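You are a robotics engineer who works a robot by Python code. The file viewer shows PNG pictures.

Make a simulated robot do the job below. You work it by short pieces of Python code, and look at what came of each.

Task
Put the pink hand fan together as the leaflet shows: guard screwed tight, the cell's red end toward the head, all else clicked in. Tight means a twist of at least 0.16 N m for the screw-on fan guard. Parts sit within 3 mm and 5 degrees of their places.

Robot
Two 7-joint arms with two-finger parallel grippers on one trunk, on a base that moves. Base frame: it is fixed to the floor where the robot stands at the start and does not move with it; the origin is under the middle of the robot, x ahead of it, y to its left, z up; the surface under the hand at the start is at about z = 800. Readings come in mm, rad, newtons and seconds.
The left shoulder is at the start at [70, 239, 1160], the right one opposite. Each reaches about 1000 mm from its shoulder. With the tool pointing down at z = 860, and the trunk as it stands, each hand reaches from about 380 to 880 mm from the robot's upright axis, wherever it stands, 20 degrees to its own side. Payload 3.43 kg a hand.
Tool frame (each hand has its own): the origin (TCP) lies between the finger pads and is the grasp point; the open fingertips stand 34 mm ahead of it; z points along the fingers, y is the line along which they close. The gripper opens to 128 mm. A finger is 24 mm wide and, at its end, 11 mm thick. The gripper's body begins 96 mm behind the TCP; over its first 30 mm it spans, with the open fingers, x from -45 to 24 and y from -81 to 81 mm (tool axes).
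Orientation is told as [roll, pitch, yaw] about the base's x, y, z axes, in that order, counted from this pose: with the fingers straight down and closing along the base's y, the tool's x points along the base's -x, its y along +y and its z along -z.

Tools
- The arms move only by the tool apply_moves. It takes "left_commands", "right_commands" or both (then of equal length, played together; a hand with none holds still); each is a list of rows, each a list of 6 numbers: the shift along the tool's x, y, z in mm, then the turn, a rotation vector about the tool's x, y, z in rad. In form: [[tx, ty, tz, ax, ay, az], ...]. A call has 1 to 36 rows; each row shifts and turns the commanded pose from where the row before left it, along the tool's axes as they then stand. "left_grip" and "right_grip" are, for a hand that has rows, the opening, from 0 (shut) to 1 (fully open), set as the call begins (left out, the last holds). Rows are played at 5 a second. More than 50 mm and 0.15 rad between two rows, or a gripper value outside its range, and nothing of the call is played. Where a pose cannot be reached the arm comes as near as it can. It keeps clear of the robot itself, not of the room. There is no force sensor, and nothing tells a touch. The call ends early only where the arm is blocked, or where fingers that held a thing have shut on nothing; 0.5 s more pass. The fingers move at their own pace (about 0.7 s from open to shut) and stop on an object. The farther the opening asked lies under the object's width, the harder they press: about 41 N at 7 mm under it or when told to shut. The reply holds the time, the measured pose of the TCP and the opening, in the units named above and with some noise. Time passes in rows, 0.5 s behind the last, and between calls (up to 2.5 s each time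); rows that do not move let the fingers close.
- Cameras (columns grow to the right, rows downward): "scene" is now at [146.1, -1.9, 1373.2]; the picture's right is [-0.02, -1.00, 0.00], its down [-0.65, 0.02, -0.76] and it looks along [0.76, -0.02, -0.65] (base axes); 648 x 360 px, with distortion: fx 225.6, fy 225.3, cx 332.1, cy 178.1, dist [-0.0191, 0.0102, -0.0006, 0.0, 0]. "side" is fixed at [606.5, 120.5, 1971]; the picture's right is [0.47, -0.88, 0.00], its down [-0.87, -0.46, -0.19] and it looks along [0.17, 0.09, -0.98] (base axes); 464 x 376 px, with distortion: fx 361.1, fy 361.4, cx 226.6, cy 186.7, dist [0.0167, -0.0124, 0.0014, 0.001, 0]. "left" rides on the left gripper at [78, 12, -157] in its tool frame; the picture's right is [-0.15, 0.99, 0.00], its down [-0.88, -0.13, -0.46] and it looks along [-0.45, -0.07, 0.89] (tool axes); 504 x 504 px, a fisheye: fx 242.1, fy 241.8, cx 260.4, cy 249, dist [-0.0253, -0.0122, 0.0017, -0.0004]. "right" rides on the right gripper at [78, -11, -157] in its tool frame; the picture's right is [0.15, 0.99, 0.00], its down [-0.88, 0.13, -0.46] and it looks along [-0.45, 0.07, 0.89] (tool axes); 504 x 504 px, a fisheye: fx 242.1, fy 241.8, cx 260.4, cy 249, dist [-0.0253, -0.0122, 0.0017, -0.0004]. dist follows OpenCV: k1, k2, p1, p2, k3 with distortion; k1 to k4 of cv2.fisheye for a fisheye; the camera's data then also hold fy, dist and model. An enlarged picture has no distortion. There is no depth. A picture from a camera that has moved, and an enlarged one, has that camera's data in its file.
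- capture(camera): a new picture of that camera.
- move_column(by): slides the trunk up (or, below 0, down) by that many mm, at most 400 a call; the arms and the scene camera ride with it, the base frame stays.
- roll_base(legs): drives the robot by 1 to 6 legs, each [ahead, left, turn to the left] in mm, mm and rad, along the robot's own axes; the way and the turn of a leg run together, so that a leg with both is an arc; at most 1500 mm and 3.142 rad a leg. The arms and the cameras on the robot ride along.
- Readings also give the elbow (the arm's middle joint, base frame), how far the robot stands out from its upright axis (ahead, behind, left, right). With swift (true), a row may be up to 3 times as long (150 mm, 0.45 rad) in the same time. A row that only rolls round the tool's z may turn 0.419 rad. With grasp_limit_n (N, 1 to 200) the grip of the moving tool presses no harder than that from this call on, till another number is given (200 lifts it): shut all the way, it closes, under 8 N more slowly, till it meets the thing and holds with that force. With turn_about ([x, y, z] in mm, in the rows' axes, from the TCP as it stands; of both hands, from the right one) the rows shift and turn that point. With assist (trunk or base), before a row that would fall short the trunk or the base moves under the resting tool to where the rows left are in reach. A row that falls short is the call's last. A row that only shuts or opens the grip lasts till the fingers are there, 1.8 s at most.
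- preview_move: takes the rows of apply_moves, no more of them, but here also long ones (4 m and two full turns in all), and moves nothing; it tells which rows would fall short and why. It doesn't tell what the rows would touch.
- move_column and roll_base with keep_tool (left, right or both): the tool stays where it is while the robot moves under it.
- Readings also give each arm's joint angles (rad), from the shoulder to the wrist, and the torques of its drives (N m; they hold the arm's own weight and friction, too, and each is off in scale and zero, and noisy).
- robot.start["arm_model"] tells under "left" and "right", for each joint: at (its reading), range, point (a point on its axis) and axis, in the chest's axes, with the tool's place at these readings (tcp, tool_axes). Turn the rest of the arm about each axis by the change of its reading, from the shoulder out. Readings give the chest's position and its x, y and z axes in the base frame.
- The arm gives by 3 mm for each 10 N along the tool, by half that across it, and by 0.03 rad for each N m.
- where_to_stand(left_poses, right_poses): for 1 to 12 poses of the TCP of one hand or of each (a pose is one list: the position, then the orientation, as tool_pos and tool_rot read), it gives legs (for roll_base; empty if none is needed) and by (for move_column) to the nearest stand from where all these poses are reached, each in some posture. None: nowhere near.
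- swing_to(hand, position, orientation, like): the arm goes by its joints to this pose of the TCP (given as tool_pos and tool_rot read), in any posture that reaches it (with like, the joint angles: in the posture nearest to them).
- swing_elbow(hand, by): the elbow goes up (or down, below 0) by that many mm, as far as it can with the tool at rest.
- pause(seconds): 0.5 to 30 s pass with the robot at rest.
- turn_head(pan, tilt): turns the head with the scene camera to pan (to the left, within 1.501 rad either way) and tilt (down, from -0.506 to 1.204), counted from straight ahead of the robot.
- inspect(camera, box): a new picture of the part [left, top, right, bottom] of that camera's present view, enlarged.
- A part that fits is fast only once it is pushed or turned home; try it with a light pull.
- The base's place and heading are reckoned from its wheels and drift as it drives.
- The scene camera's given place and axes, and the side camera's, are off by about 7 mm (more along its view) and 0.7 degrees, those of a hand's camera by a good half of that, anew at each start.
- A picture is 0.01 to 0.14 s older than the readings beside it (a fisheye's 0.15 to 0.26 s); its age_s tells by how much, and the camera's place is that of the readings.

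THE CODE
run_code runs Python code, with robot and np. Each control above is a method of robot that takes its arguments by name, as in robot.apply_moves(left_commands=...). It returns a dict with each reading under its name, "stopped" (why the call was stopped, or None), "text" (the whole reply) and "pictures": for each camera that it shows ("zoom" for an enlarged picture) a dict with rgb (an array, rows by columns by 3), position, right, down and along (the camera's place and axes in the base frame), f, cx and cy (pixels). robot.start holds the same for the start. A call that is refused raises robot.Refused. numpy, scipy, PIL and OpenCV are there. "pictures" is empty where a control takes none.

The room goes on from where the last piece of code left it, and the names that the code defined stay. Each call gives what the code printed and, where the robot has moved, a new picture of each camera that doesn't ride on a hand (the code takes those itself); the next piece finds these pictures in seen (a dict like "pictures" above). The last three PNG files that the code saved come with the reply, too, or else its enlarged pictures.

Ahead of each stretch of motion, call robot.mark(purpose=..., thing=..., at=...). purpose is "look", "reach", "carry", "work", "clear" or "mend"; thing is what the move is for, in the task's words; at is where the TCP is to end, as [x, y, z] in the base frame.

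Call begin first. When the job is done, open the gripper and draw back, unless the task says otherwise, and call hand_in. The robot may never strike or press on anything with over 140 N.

Request:
begin()

```text
The code runs in /workdir/runs/start0.
t: 0.0
left_tool_pos: [456.6, 255.1, 1040.4]
left_tool_rot: [-0.001, 0.001, 0.0]
left_grip_width: 127.9
left_joint angles: [1.407, 0.859, -0.967, 2.243, -1.349, 2.009, -1.742]
left_joint torques: [26.78, 2.15, 11.21, -1.89, 0.03, 0.04, -0.01]
left_elbow: [367.4, 546.5, 1130.4]
right_tool_pos: [481.1, -203.3, 1050.2]
right_tool_rot: [-0.001, 0.003, 0.0]
right_grip_width: 127.9
right_joint angles: [1.466, 0.717, -1.031, 2.152, -1.37, 2.005, -1.682]
right_joint torques: [21.83, 0.86, 6.43, -3.03, 0.02, -0.05, 0.12]
right_elbow: [411.1, -500.5, 1143.6]
trunk travel left (down, up): [-640.0, 300.0]
robot x, y, heading: [-2.0, -1.2, 0.002]
stands out: [527.0, 299.0, 629.0, 582.0]
chest position: [4.2, 0.4, 1160.3]
chest axes: [[1.0, 0.0, -0.0038], [0.0, 1.0, -0.0002], [0.0038, 0.0002, 1.0]]
head pan, tilt: [-0.024, 0.707]
at 0 s; pictures: scene, side
```

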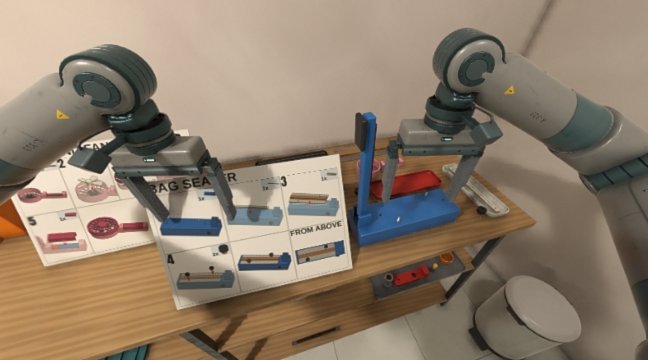

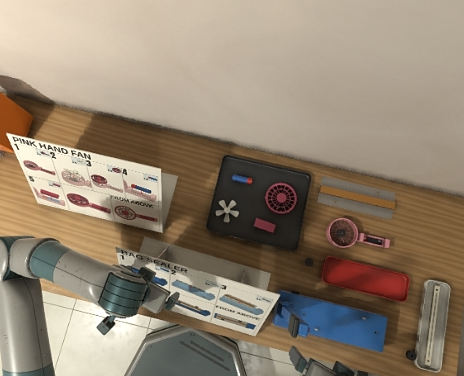

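```python
from PIL import Image
import cv2
def save(p,name,scale=1):
    im=Image.fromarray(p['rgb'] if isinstance(p,dict) else p)
    if scale!=1: im=im.resize((int(im.width*scale),int(im.height*scale)),Image.LANCZOS)
    im.save(name)
r=robot.inspect(camera='side',box=[0,120,180,245]); save(r['pictures']['zoom'],'a.png'); print(r['text']); print({k:v for k,v in r['pictures']['zoom'].items() if k!='rgb'}, r['pictures']['zoom']['rgb'].shape)
r=robot.inspect(camera='side',box=[200,145,320,260]); save(r['pictures']['zoom'],'b.png')
r=robot.inspect(camera='side',box=[305,170,415,275]); save(r['pictures']['zoom'],'c.png')
print(robot.start.keys()); print(robot.start['arm_model'])
```

```text
2.59 times; it has an f, cx and cy of its own
{'position': array([ 606.5,  120.5, 1971. ]), 'right': array([ 0.4683, -0.8836,  0.    ]), 'down': array([-0.8673, -0.4597, -0.1908]), 'along': array([ 0.1686,  0.0893, -0.9816]), 'f': 933.6, 'cx': 584.3, 'cy': 201.0, 'age_s': 0.108} (380, 464, 3)
dict_keys(['stopped', 'text', 't', 'left_tool_pos', 'left_tool_rot', 'left_grip_width', 'left_joint angles', 'left_joint torques', 'left_elbow', 'right_tool_pos', 'right_tool_rot', 'right_grip_width', 'right_joint angles', 'right_joint torques', 'right_elbow', 'trunk travel left (down, up)', 'robot x, y, heading', 'stands out', 'chest position', 'chest axes', 'head pan, tilt', 'pictures', 'arm_model'])
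{'left': {'at': [1.40621, 0.85905, -0.96674, 2.24345, -1.34896, 2.0094, -1.74114], 'range': [[-1.15192, 2.96706], [-0.40143, 2.56563], [-2.56563, 2.56563], [0.03491, 2.51327], [-2.86234, 2.86234], [-2.00713, 2.00713], [-3.00197, 3.00197]], 'point': [[65.5, 163.0, 0.7], [65.5, 239.2, 0.7], [148.4, 336.5, -12.7], [364.8, 546.1, -29.0], [411.8, 458.4, 23.5], [446.3, 254.1, 120.9], [446.7, 254.1, 65.9]], 'axis': [[0.0, -1.0, -0.0002], [0.1601, -0.0002, 0.9871], [-0.6447, -0.7573, 0.1044], [0.2929, -0.3708, -0.8813], [-0.1507, 0.8923, -0.4255], [0.9855, 0.1696, 0.0065], [-0.0066, -0.0003, 1.0]], 'slides': [False, False, False, False, False, False, False], 'tcp': [447.9, 254.2, -115.1], 'tool_axes': [[-1.0, -0.0001, -0.0066], [-0.0001, 1.0, 0.0003], [0.0066, 0.0003, -1.0]]}, 'right': {'at': [1.46695, 0.71646, -1.03097, 2.15251, -1.37008, 2.00556, -1.68267], 'range': [[-1.15192, 2.96706], [-0.40143, 2.56563], [-2.56563, 2.56563], [0.03491, 2.51327], [-2.86234, 2.86234], [-2.00713, 2.00713], [-3.00197, 3.00197]], 'point': [[65.5, -163.5, 0.6], [65.5, -239.7, 0.6], [162.0, -324.1, -9.1], [407.0, -499.9, -16.9], [449.1, -409.2, 34.7], [471.7, -202.9, 131.2], [472.1, -202.9, 76.2]], 'axis': [[0.0, -1.0, -0.0002], [-0.0998, 0.0002, -0.995], [0.7504, -0.6567, -0.0754], [-0.2502, -0.3878, 0.8871], [0.0989, 0.9012, 0.4219], [-0.9937, 0.1121, -0.0065], [0.0065, 0.0001, -1.0]], 'slides': [False, False, False, False, False, False, False], 'tcp': [473.2, -202.9, -104.8], 'tool_axes': [[-1.0, 0.0005, -0.0065], [0.0005, 1.0, 0.0001], [0.0065, 0.0001, -1.0]]}}
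at 0 s; pictures: a.png, b.png, c.png
```

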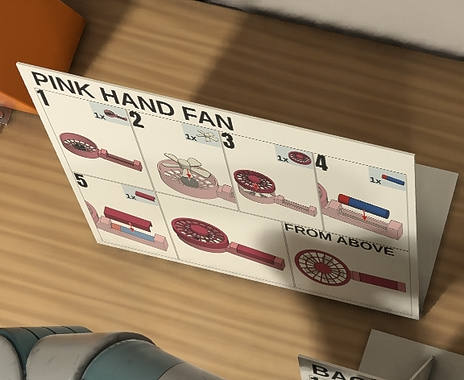

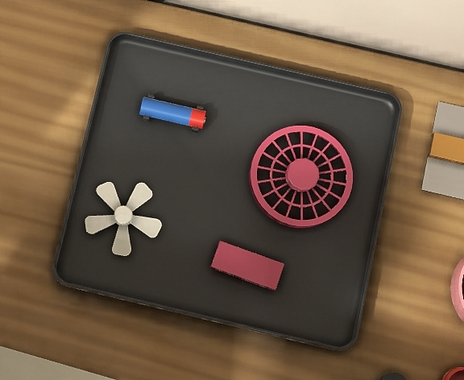

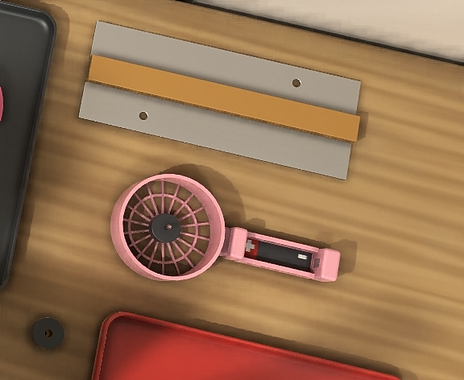

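```python
r=robot.inspect(camera='side',box=[10,145,90,225]); save(r['pictures']['zoom'],'a.png',2);print(r['text'])
r=robot.inspect(camera='side',box=[55,148,130,208]); save(r['pictures']['zoom'],'b.png',2);print(r['text'])
r=robot.inspect(camera='side',box=[95,160,170,235]); save(r['pictures']['zoom'],'c.png',2);print(r['text'])
```

```text
4.76 times; it has an f, cx and cy of its own
6.20 times; it has an f, cx and cy of its own
5.07 times; it has an f, cx and cy of its own
at 0 s; pictures: a.png, b.png, c.png
```

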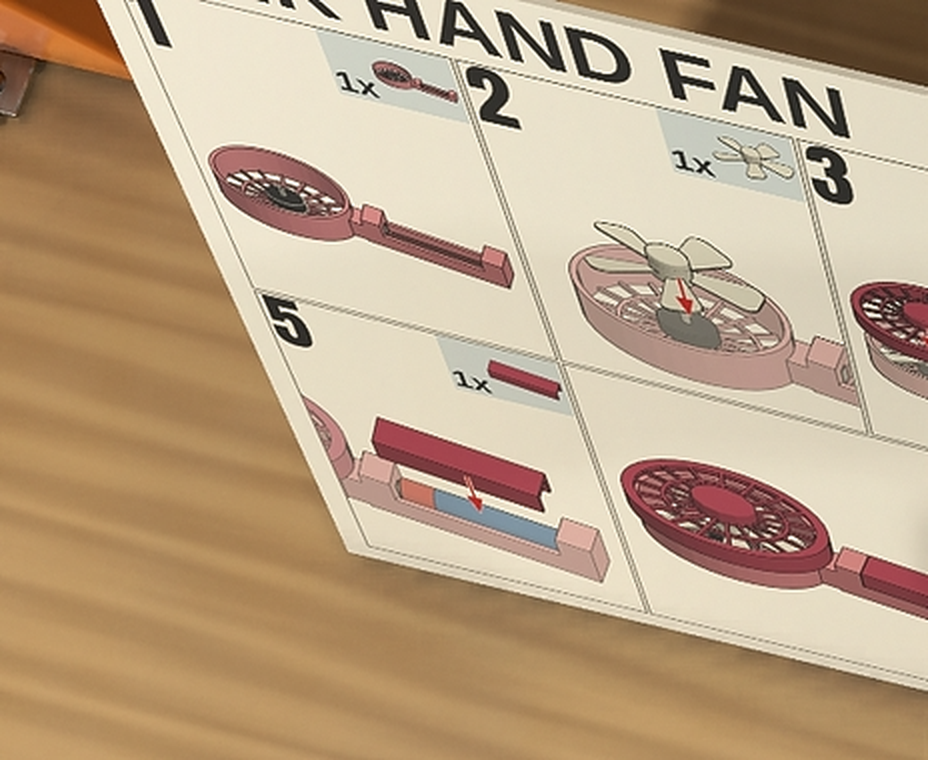

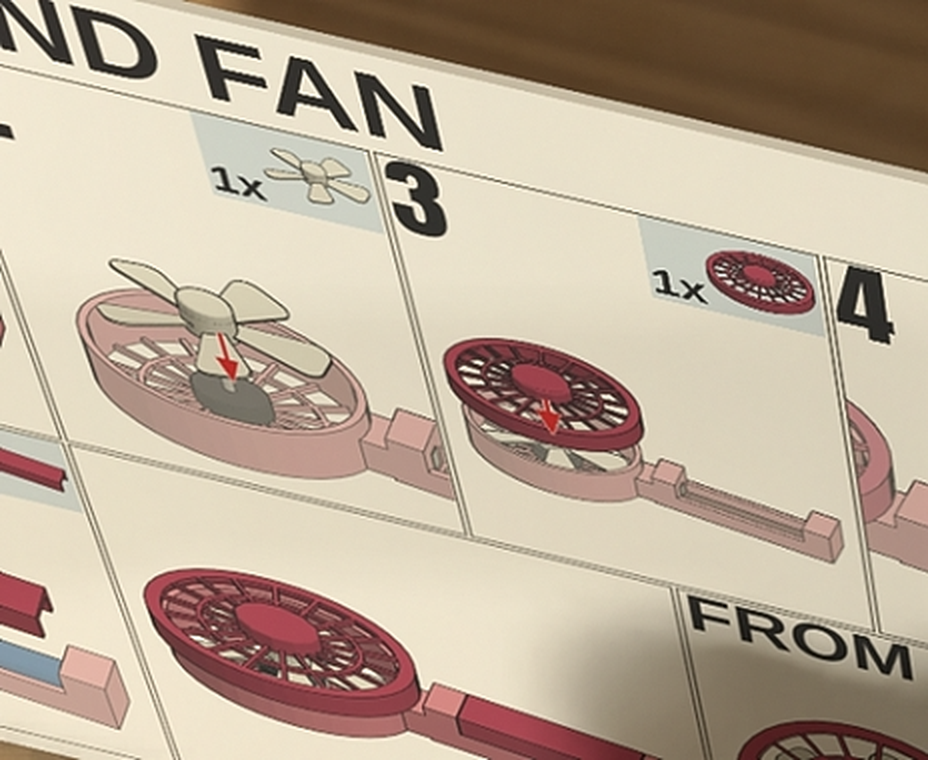

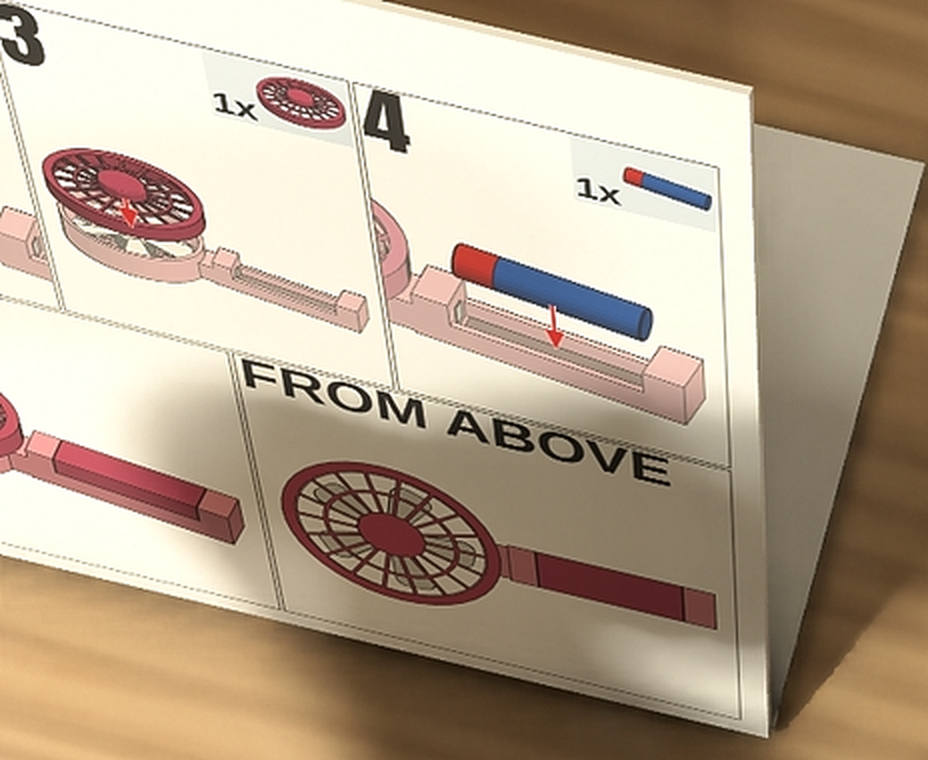

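```python
from scipy.spatial.transform import Rotation as Rot
P={}
for c in ['left','right','scene','side']:
    r=robot.capture(camera=c); P[c]=r['pictures'][c]; print(c,{k:v for k,v in P[c].items() if k!='rgb'})
save(P['left'],'a.png',2); save(P['right'],'b.png',2)
r=robot.inspect(camera='scene',box=[310,90,540,270]); save(r['pictures']['zoom'],'c.png',2);print(r['text']); Zs=r['pictures']['zoom']
```

```text
left {'position': array([ 377.6,  266. , 1197.8]), 'right': array([ 0.1461,  0.9892, -0.0011]), 'down': array([ 0.8819, -0.1297,  0.4535]), 'along': array([ 0.4484, -0.0672, -0.8913]), 'f': 242.1, 'cx': 260.4, 'cy': 249.0, 'fy': 241.8, 'dist': array([-0.0253, -0.0122,  0.0017, -0.0004]), 'model': 'fisheye', 'age_s': 0.19}
right {'position': array([ 403.9, -214.1, 1208.6]), 'right': array([-1.456e-01,  9.894e-01,  9.000e-04]), 'down': array([0.8812, 0.1293, 0.4546]), 'along': array([ 0.4496,  0.067 , -0.8907]), 'f': 242.1, 'cx': 260.4, 'cy': 249.0, 'fy': 241.8, 'dist': array([-0.0253, -0.0122,  0.0017, -0.0004]), 'model': 'fisheye', 'age_s': 0.197}
scene {'position': array([ 146.1,   -1.9, 1373.2]), 'right': array([-2.470e-02, -9.997e-01,  3.000e-04]), 'down': array([-0.6523,  0.0159, -0.7578]), 'along': array([ 0.7575, -0.0189, -0.6525]), 'f': 225.6, 'cx': 332.1, 'cy': 178.1, 'fy': 225.3, 'dist': array([-0.0191,  0.0102, -0.0006,  0.    ,  0.    ]), 'model': 'radial', 'age_s': 0.111}
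side {'position': array([ 606.5,  120.5, 1971. ]), 'right': array([ 0.4683, -0.8836,  0.    ]), 'down': array([-0.8673, -0.4597, -0.1908]), 'along': array([ 0.1686,  0.0893, -0.9816]), 'f': 361.1, 'cx': 226.6, 'cy': 186.7, 'fy': 361.4, 'dist': array([ 0.0167, -0.0124,  0.0014,  0.001 ,  0.    ]), 'model': 'radial', 'age_s': 0.108}
1.98 times; it has an f, cx and cy of its own
at 0 s; pictures: a.png, b.png, c.png
```

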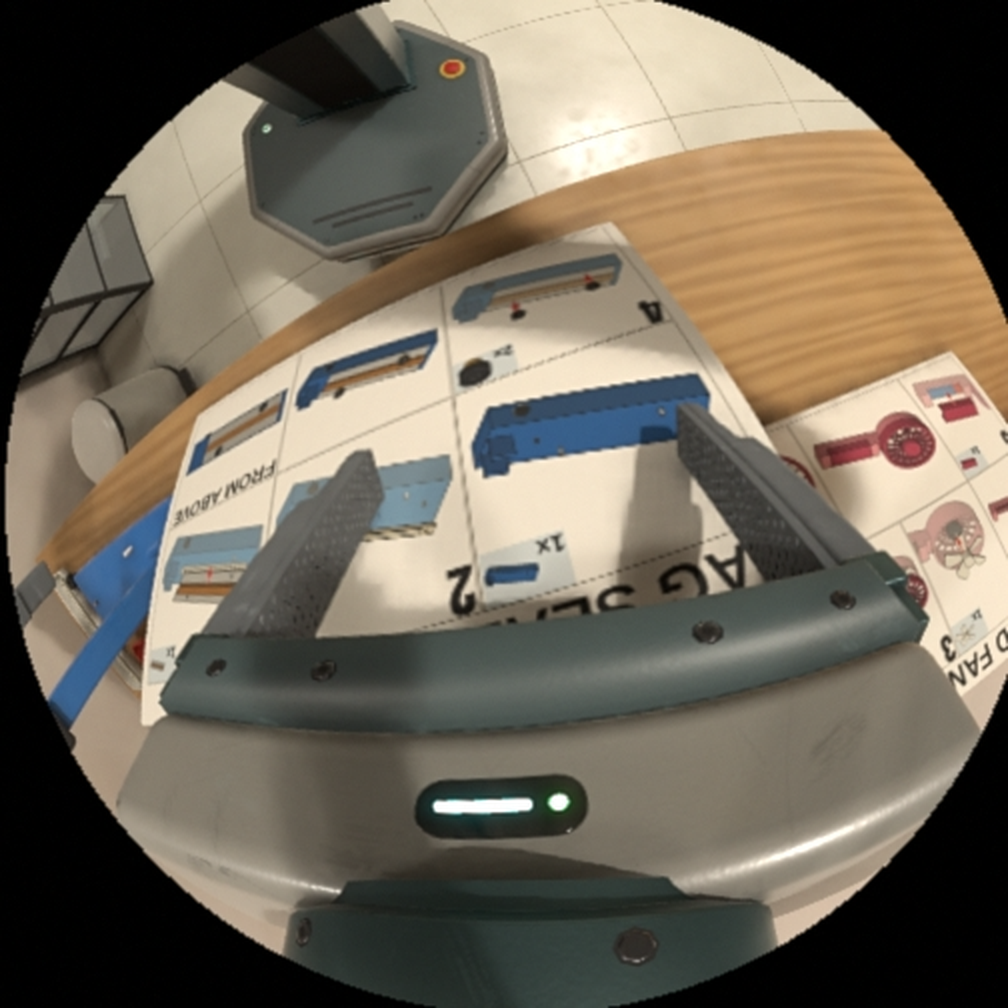

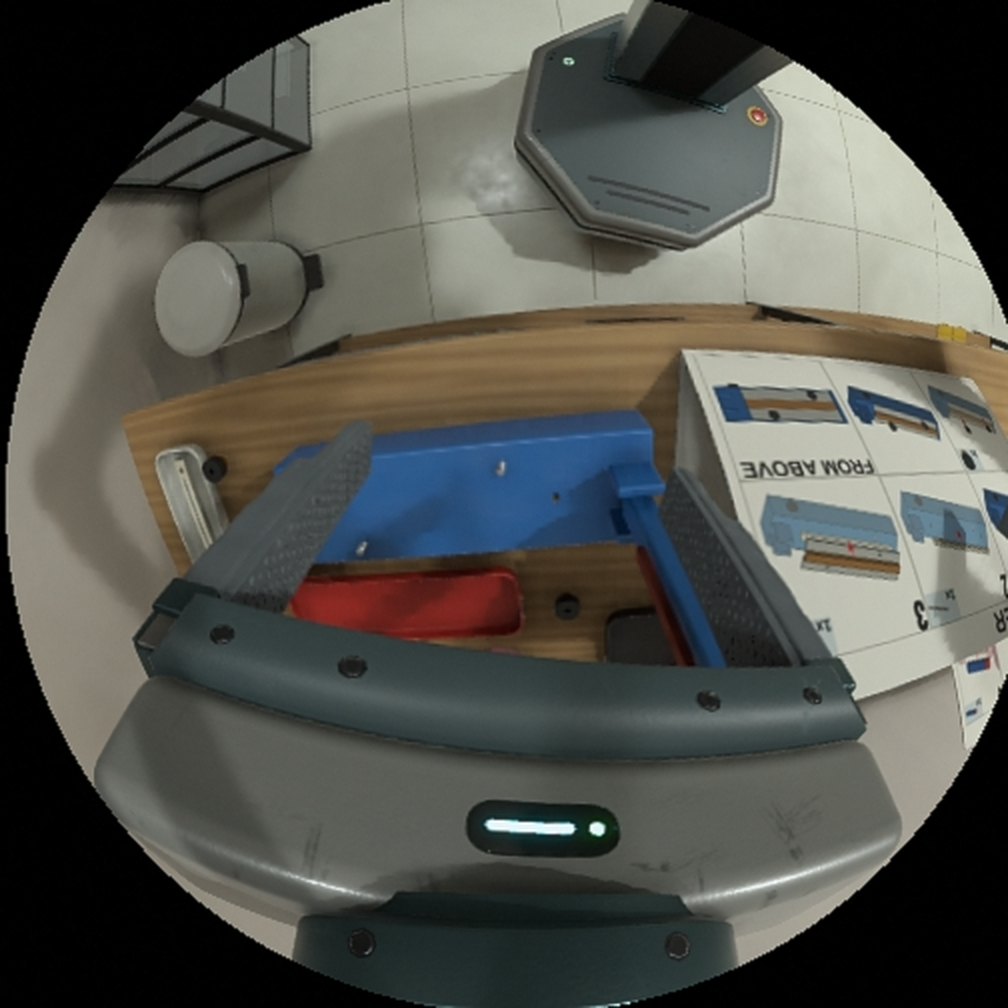

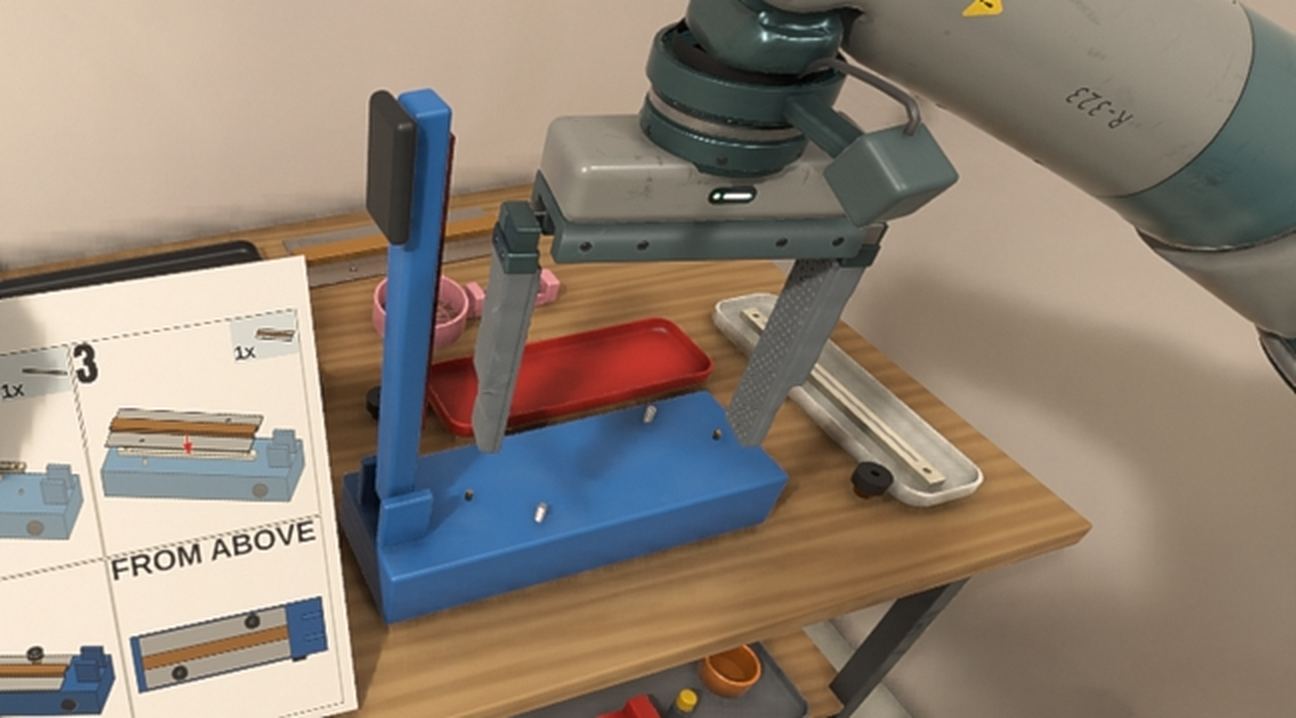

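```python
np.set_printoptions(precision=3,suppress=True,linewidth=160)
def camR(p): return np.stack([p['right'],p['down'],p['along']],1)
def Kmat(p): return np.array([[p['f'],0,p['cx']],[0,p.get('fy',p['f']),p['cy']],[0,0,1.]])
def ray(p,u,v):
    pt=np.array([[[u,v]]],float); m=p.get('model')
    if m=='fisheye': x=cv2.fisheye.undistortPoints(pt,Kmat(p),np.array(p['dist'],float))[0,0]
    elif m=='radial': x=cv2.undistortPoints(pt,Kmat(p),np.array(p['dist'],float))[0,0]
    else: x=np.array([(u-p['cx'])/p['f'],(v-p['cy'])/p.get('fy',p['f'])])
    d=camR(p)@np.array([x[0],x[1],1.]); return np.array(p['position'],float),d/np.linalg.norm(d)
def onz(p,u,v,z):
    o,d=ray(p,u,v); return o+d*(z-o[2])/d[2]
def proj(p,X):
    X=np.atleast_2d(np.array(X,float)); c=np.linalg.solve(camR(p),(X-p['position']).T).T; m=p.get('model')
    if m=='fisheye': return cv2.fisheye.projectPoints(c[None],np.zeros(3),np.zeros(3),Kmat(p),np.array(p['dist'],float))[0][0]
    if m=='radial': return cv2.projectPoints(c,np.zeros(3),np.zeros(3),Kmat(p),np.array(p['dist'],float))[0][:,0]
    return np.stack([p['cx']+p['f']*c[:,0]/c[:,2],p['cy']+p.get('fy',p['f'])*c[:,1]/c[:,2]],1)
def tri(obs):
    A=np.zeros((3,3));b=np.zeros(3);rs=[ray(*o) for o in obs]
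    for o,d in rs:
        M=np.eye(3)-np.outer(d,d);A+=M;b+=M@o
    X=np.linalg.solve(A,b)
    return X,[round(float(np.linalg.norm(np.cross(X-o,d))),2) for o,d in rs]
def zoom(cam,box,name=None,s=2):
    r=robot.inspect(camera=cam,box=[int(b) for b in box]); p=r['pictures']['zoom']
    if name: save(p,name,s)
    return p
S=P['side']
for n,(u,v,z) in dict(head=(344,233,820),handle_end=(388,243,820),guard=(281,198,815),rotor=(227,211,815),cell=(242,179,815),cover=(265,226,815)).items():
    print(n,onz(S,u,v,z))
Z1=zoom('side',[260,270,400,376],'a.png'); Z2=zoom('side',[105,225,295,350],'b.png'); Z3=zoom('side',[318,203,396,266],'c.png')
```

```text
head [ 846.455 -172.072  820.   ]
handle_end [ 882.707 -306.219  820.   ]
guard [854.679  52.562 815.   ]
rotor [735.328 187.258 815.   ]
cell [851.35  193.129 815.   ]
cover [749.677  57.657 815.   ]
at 0 s; pictures: a.png, b.png, c.png
```

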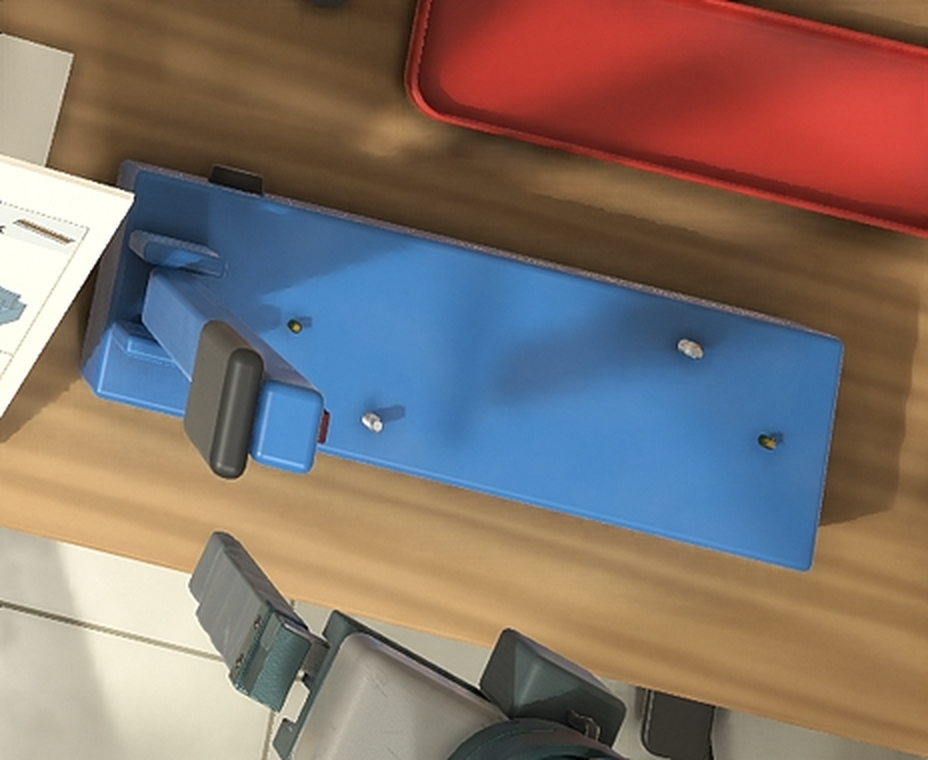

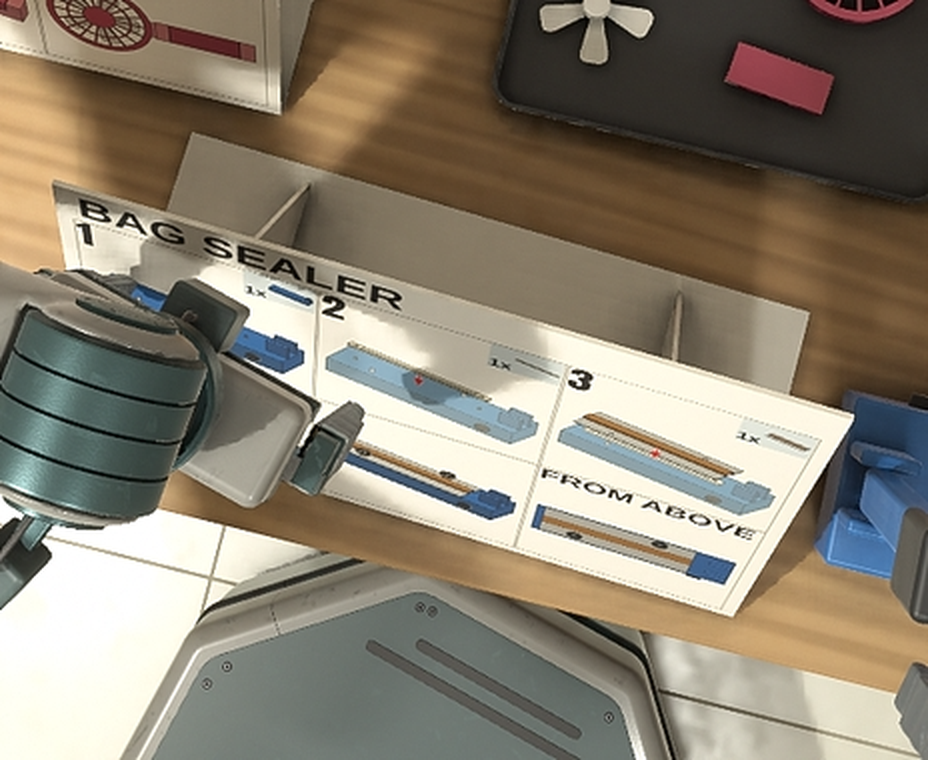

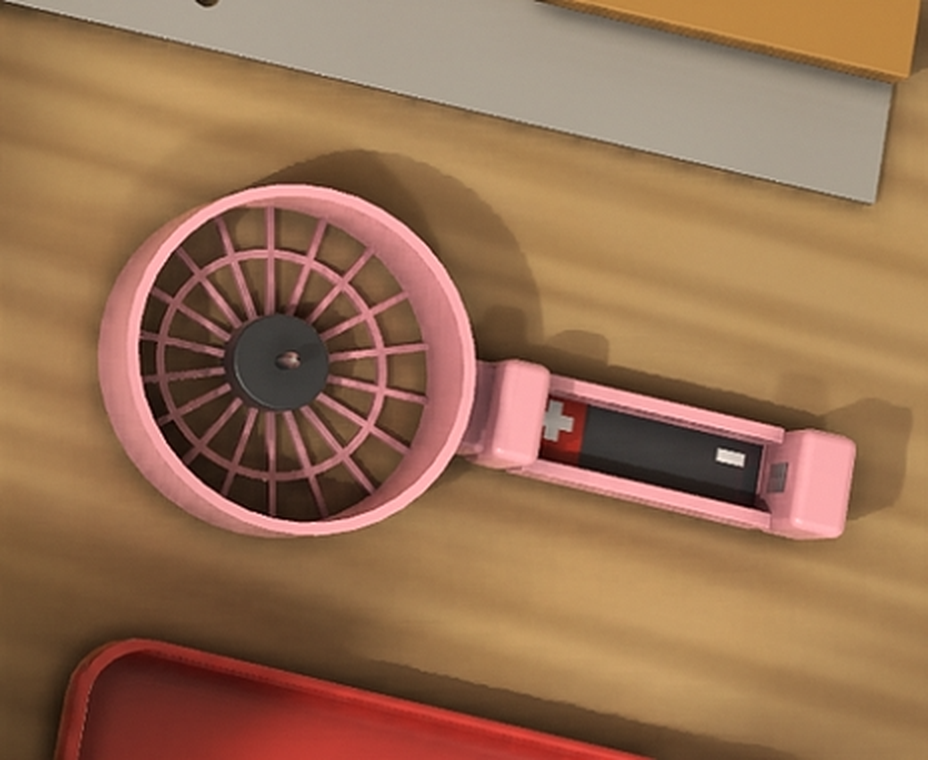

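```python
def h(p,u,v,s=2): return (p,(u+.5)/s-.5,(v+.5)/s-.5)
for n,o in dict(armtop=[h(Zs,425,97),h(Z1,285,428)],pin1=[h(Zs,542,508),h(Z1,375,424),h(P['right'],502,468)],pin2=[h(Zs,651,410),h(Z1,693,351),h(P['right'],360,550)],box=[h(Zs,786,482),h(Z1,809,567)],ltr=[h(Zs,304,256),h(Z2,852,414)],lbr=[h(Zs,357,708),h(Z2,733,616),h(P['right'],682,350),h(P['left'],199,414)],ltl=[h(Z2,53,182),(P['scene'],139,177)],hend=[h(Zs,549,277),h(Z3,820,485)]).items():
    print(n,*tri(o))
print('table corner',onz(*h(Zs,1090,526),800),onz(*h(P['right'],124,417),800))
for uv in [(60,292),(250,347),(420,375)]: print('edge',onz(S,*uv,800))
for uv in [(40,103),(250,148),(460,197)]: print('back',onz(S,*uv,800))
print('fan leaflet',onz(S,161,172,1000),onz(S,162,232,800),onz(S,177,176,800))
Z4=zoom('side',[205,165,265,228],'a.png'); Z5=zoom('side',[245,175,305,238],'b.png'); 
Z6=zoom('scene',[345,145,415,185],'c.png')
```

```text
armtop [ 550.687  -84.499 1185.592] [1.31, 1.31]
pin1 [ 549.696 -203.371  872.322] [2.63, 2.31, 3.69]
pin2 [ 640.366 -312.206  877.865] [3.31, 3.09, 5.62]
box [ 582.125 -396.673  859.344] [0.13, 0.13]
ltr [ 588.781  -30.74  1067.492] [1.93, 1.93]
lbr [439.482 -65.683 806.487] [3.47, 1.13, 5.25, 6.24]
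ltl [ 499.884  374.119 1080.205] [4.3, 4.3]
hend [ 875.774 -296.712  838.7  ] [0.3, 0.3]
table corner [ 580.759 -665.359  800.   ] [ 571.572 -659.018  800.   ]
edge [269.745 529.824 800.   ]
edge [404.213 -66.788 800.   ]
edge [ 573.449 -548.456  800.   ]
back [766.15  934.344 800.   ]
back [962.029 219.539 800.   ]
back [1134.728 -461.775  800.   ]
fan leaflet [ 724.988  388.276 1000.   ] [578.889 341.484 800.   ] [762.442 389.647 800.   ]
at 0 s; pictures: a.png, b.png, c.png
```

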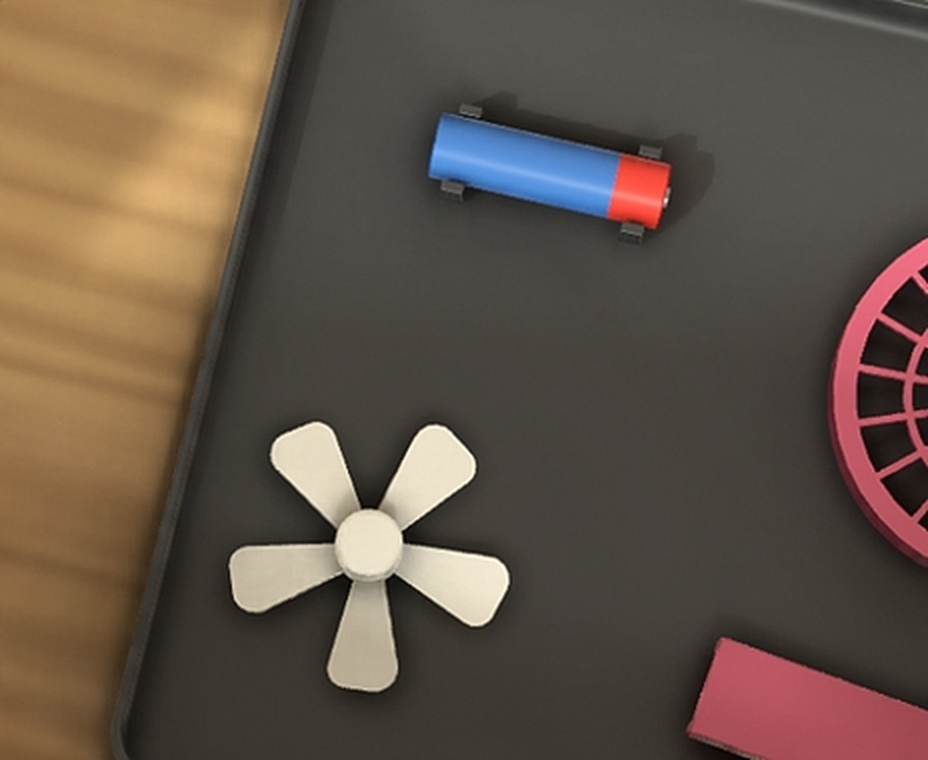

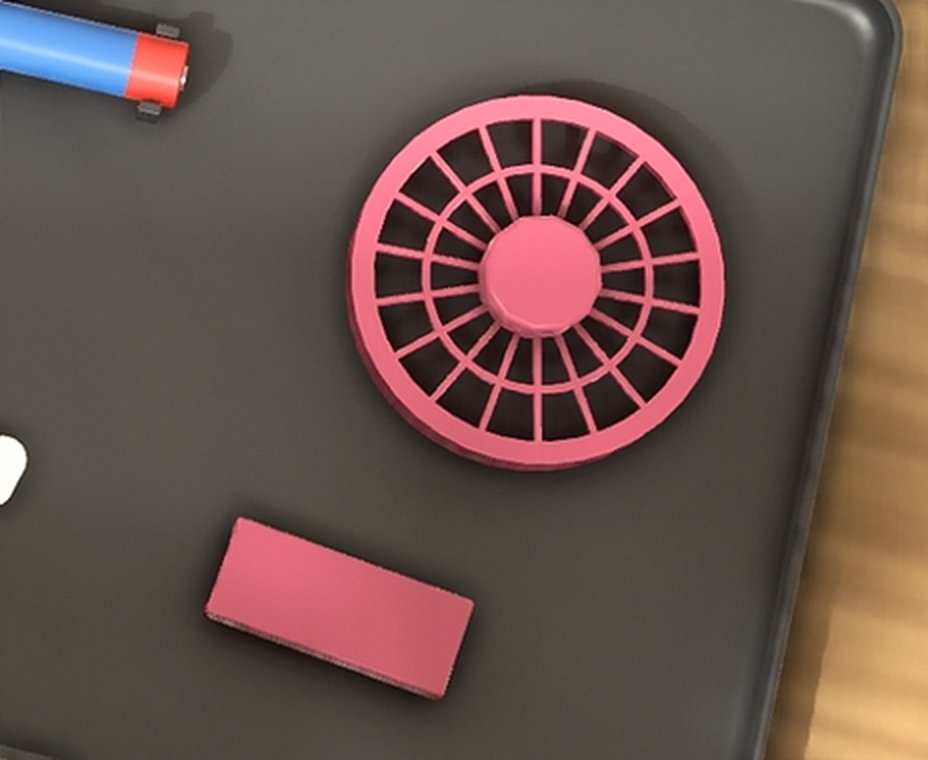

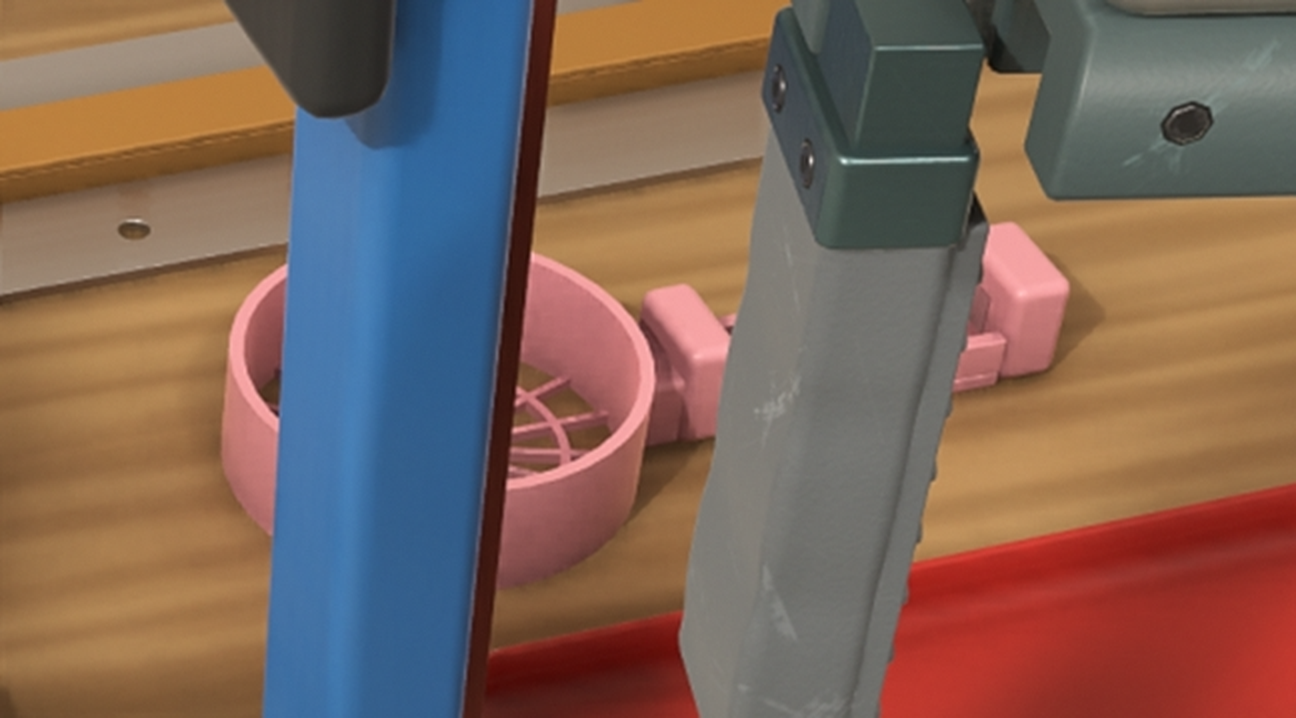

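```python
Z7=zoom('scene',[100,230,500,360],'a.png'); Z8=zoom('right',[230,0,470,200],'b.png'); Z9=zoom('left',[80,0,300,190],'c.png')
```

```text
at 0 s; pictures: a.png, b.png, c.png
```

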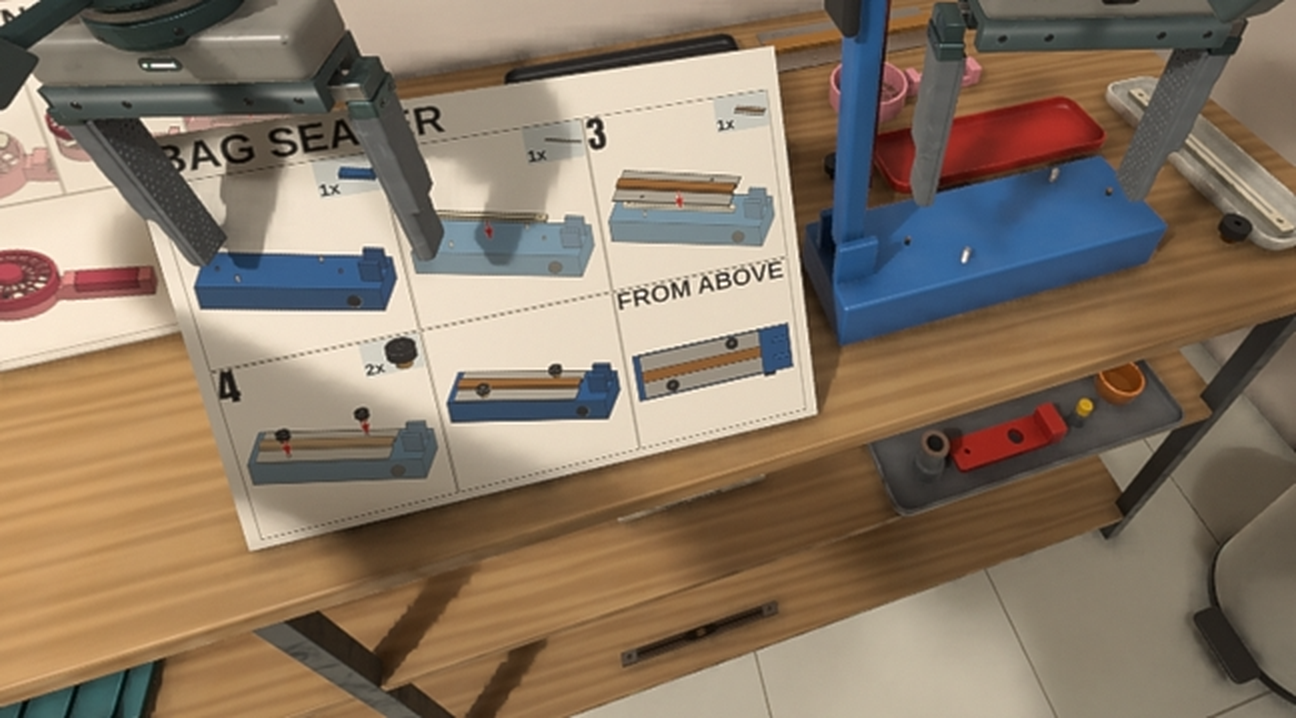

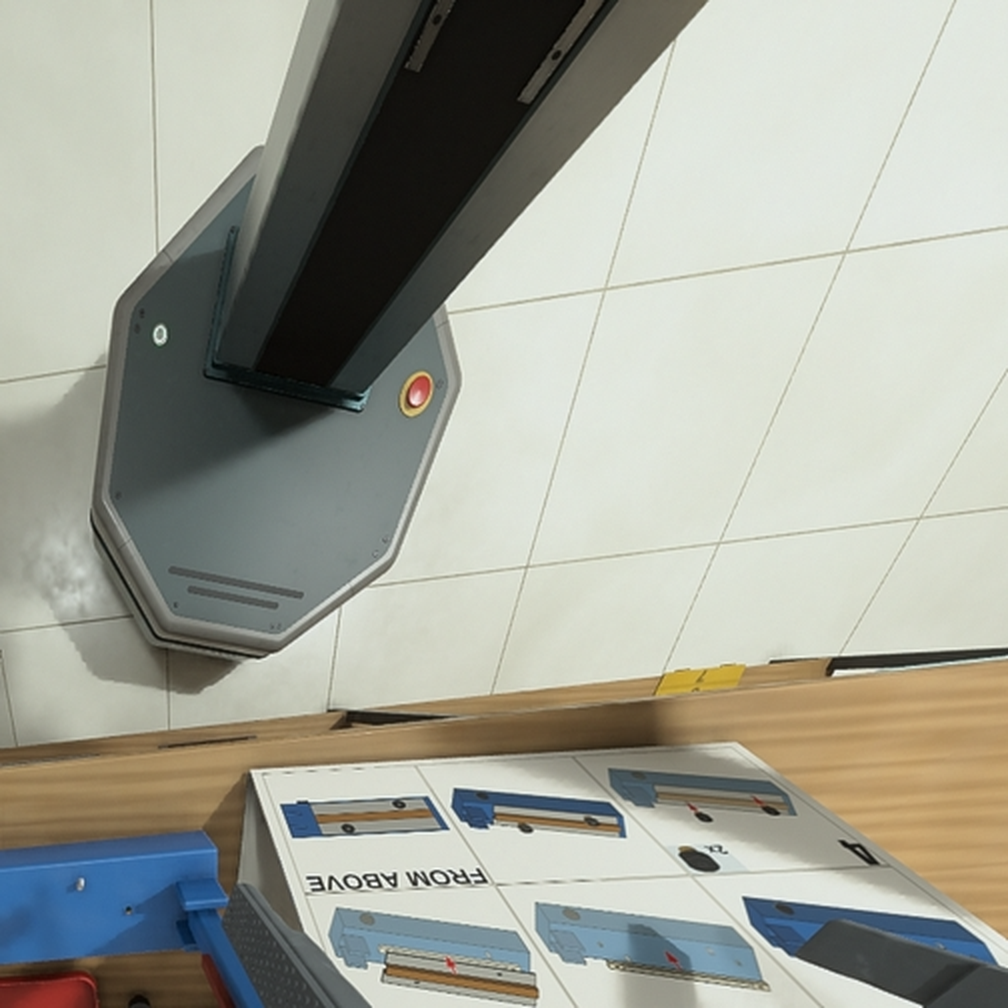

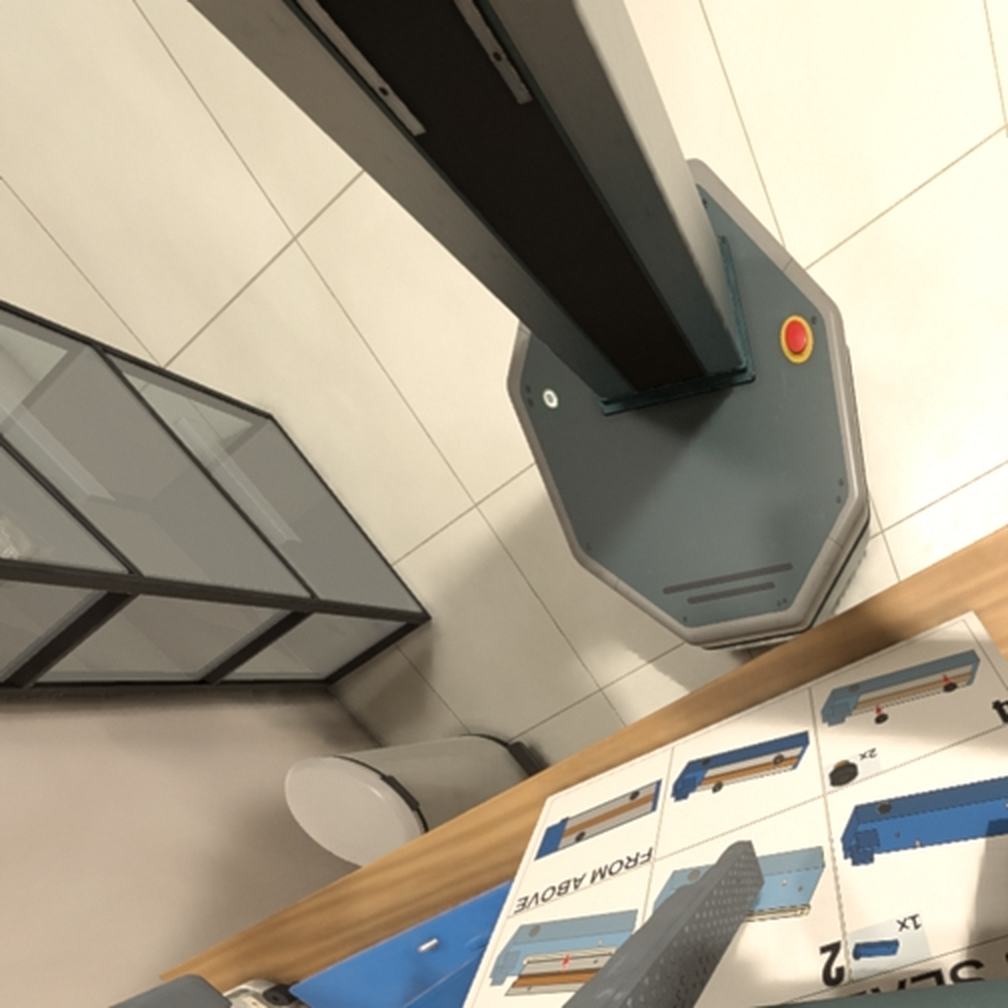

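```python
TH=np.radians(13.5); nD=np.array([np.cos(TH),np.sin(TH),0]); nL=np.array([-np.sin(TH),np.cos(TH),0]); ez=np.array([0,0,1.])
def dl(X): X=np.array(X); return np.array([X@nD,X@nL,X[2]])
def fromdl(d,l,z): return d*nD+l*nL+z*ez
print('estop',tri([h(Z8,418,391),h(Z9,796,336)]))
print('front L',tri([h(Z8,276,650),h(Z9,803,628)]),'front R',tri([h(Z8,160,626),h(Z9,692,643)]))
print('side L',tri([h(Z8,393,563),h(Z9,865,500)]),'side R',tri([h(Z8,92,505),h(Z9,580,563)]))
print('leg foot',dl(onz(*h(Z7,1110,538),0)))
print('shelf lowest', dl(tri([h(Z7,700,633),h(Z8,208,741)])[0]))
print('bin pedal',dl(onz(*h(Z7,1200,630),20)),dl(onz(*h(Z7,1230,682),20)), dl(onz(*h(Z9,525,750),20)))
print('cabinet',dl(onz(*h(Z9,430,618),0)),dl(onz(*h(Z9,270,414),0)),dl(onz(*h(Z9,328,685),0)))
for uv in [(0,500),(400,583),(920,690)]: print('edge',dl(onz(*h(Z2,*uv),803)))
for uv in [(0,528),(920,760)]: print('edge',dl(onz(*h(Z1,*uv),803)))
for uv in [(0,770),(500,720),(1000,658)]: print('edge',dl(onz(*h(Z8,*uv),803)))
for uv in [(40,103),(250,148),(460,197)]: print('back',dl(onz(S,*uv,803)))
```

```text
estop (array([-72.248, 202.418, 292.007]), [7.11, 7.11])
front L (array([275.709, 119.033, 242.081]), [2.06, 2.06]) front R (array([ 267.871, -111.566,  231.039]), [3.02, 3.02])
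side L (array([116.461, 272.261, 264.965]), [8.07, 8.07]) side R (array([ 116.957, -264.924,  247.237]), [3.54, 3.54])
leg foot [ 451.037 -765.193   -0.   ]
shelf lowest [468.369 -44.657 109.938]
bin pedal [ 293.388 -809.15    20.   ] [ 225.491 -805.76    20.   ] [ 233.021 -817.164   20.   ]
cabinet [-101.407 -819.685    0.   ] [-488.987 -828.743    0.   ] [  -91.257 -1192.326     0.   ]
edge [364.397 297.964 803.   ]
edge [379.534  39.874 803.   ]
edge [ 399.342 -289.048  803.   ]
edge [ 390.778 -186.609  803.   ]
edge [ 398.494 -608.635  803.   ]
edge [ 396.621 -396.905  803.   ]
edge [394.339  45.971 803.   ]
edge [382.946 440.779 803.   ]
back [962.215 727.742 803.   ]
back [985.754 -11.142 803.   ]
back [ 994.609 -712.147  803.   ]
at 0 s; pictures: none, as the robot has not moved
```

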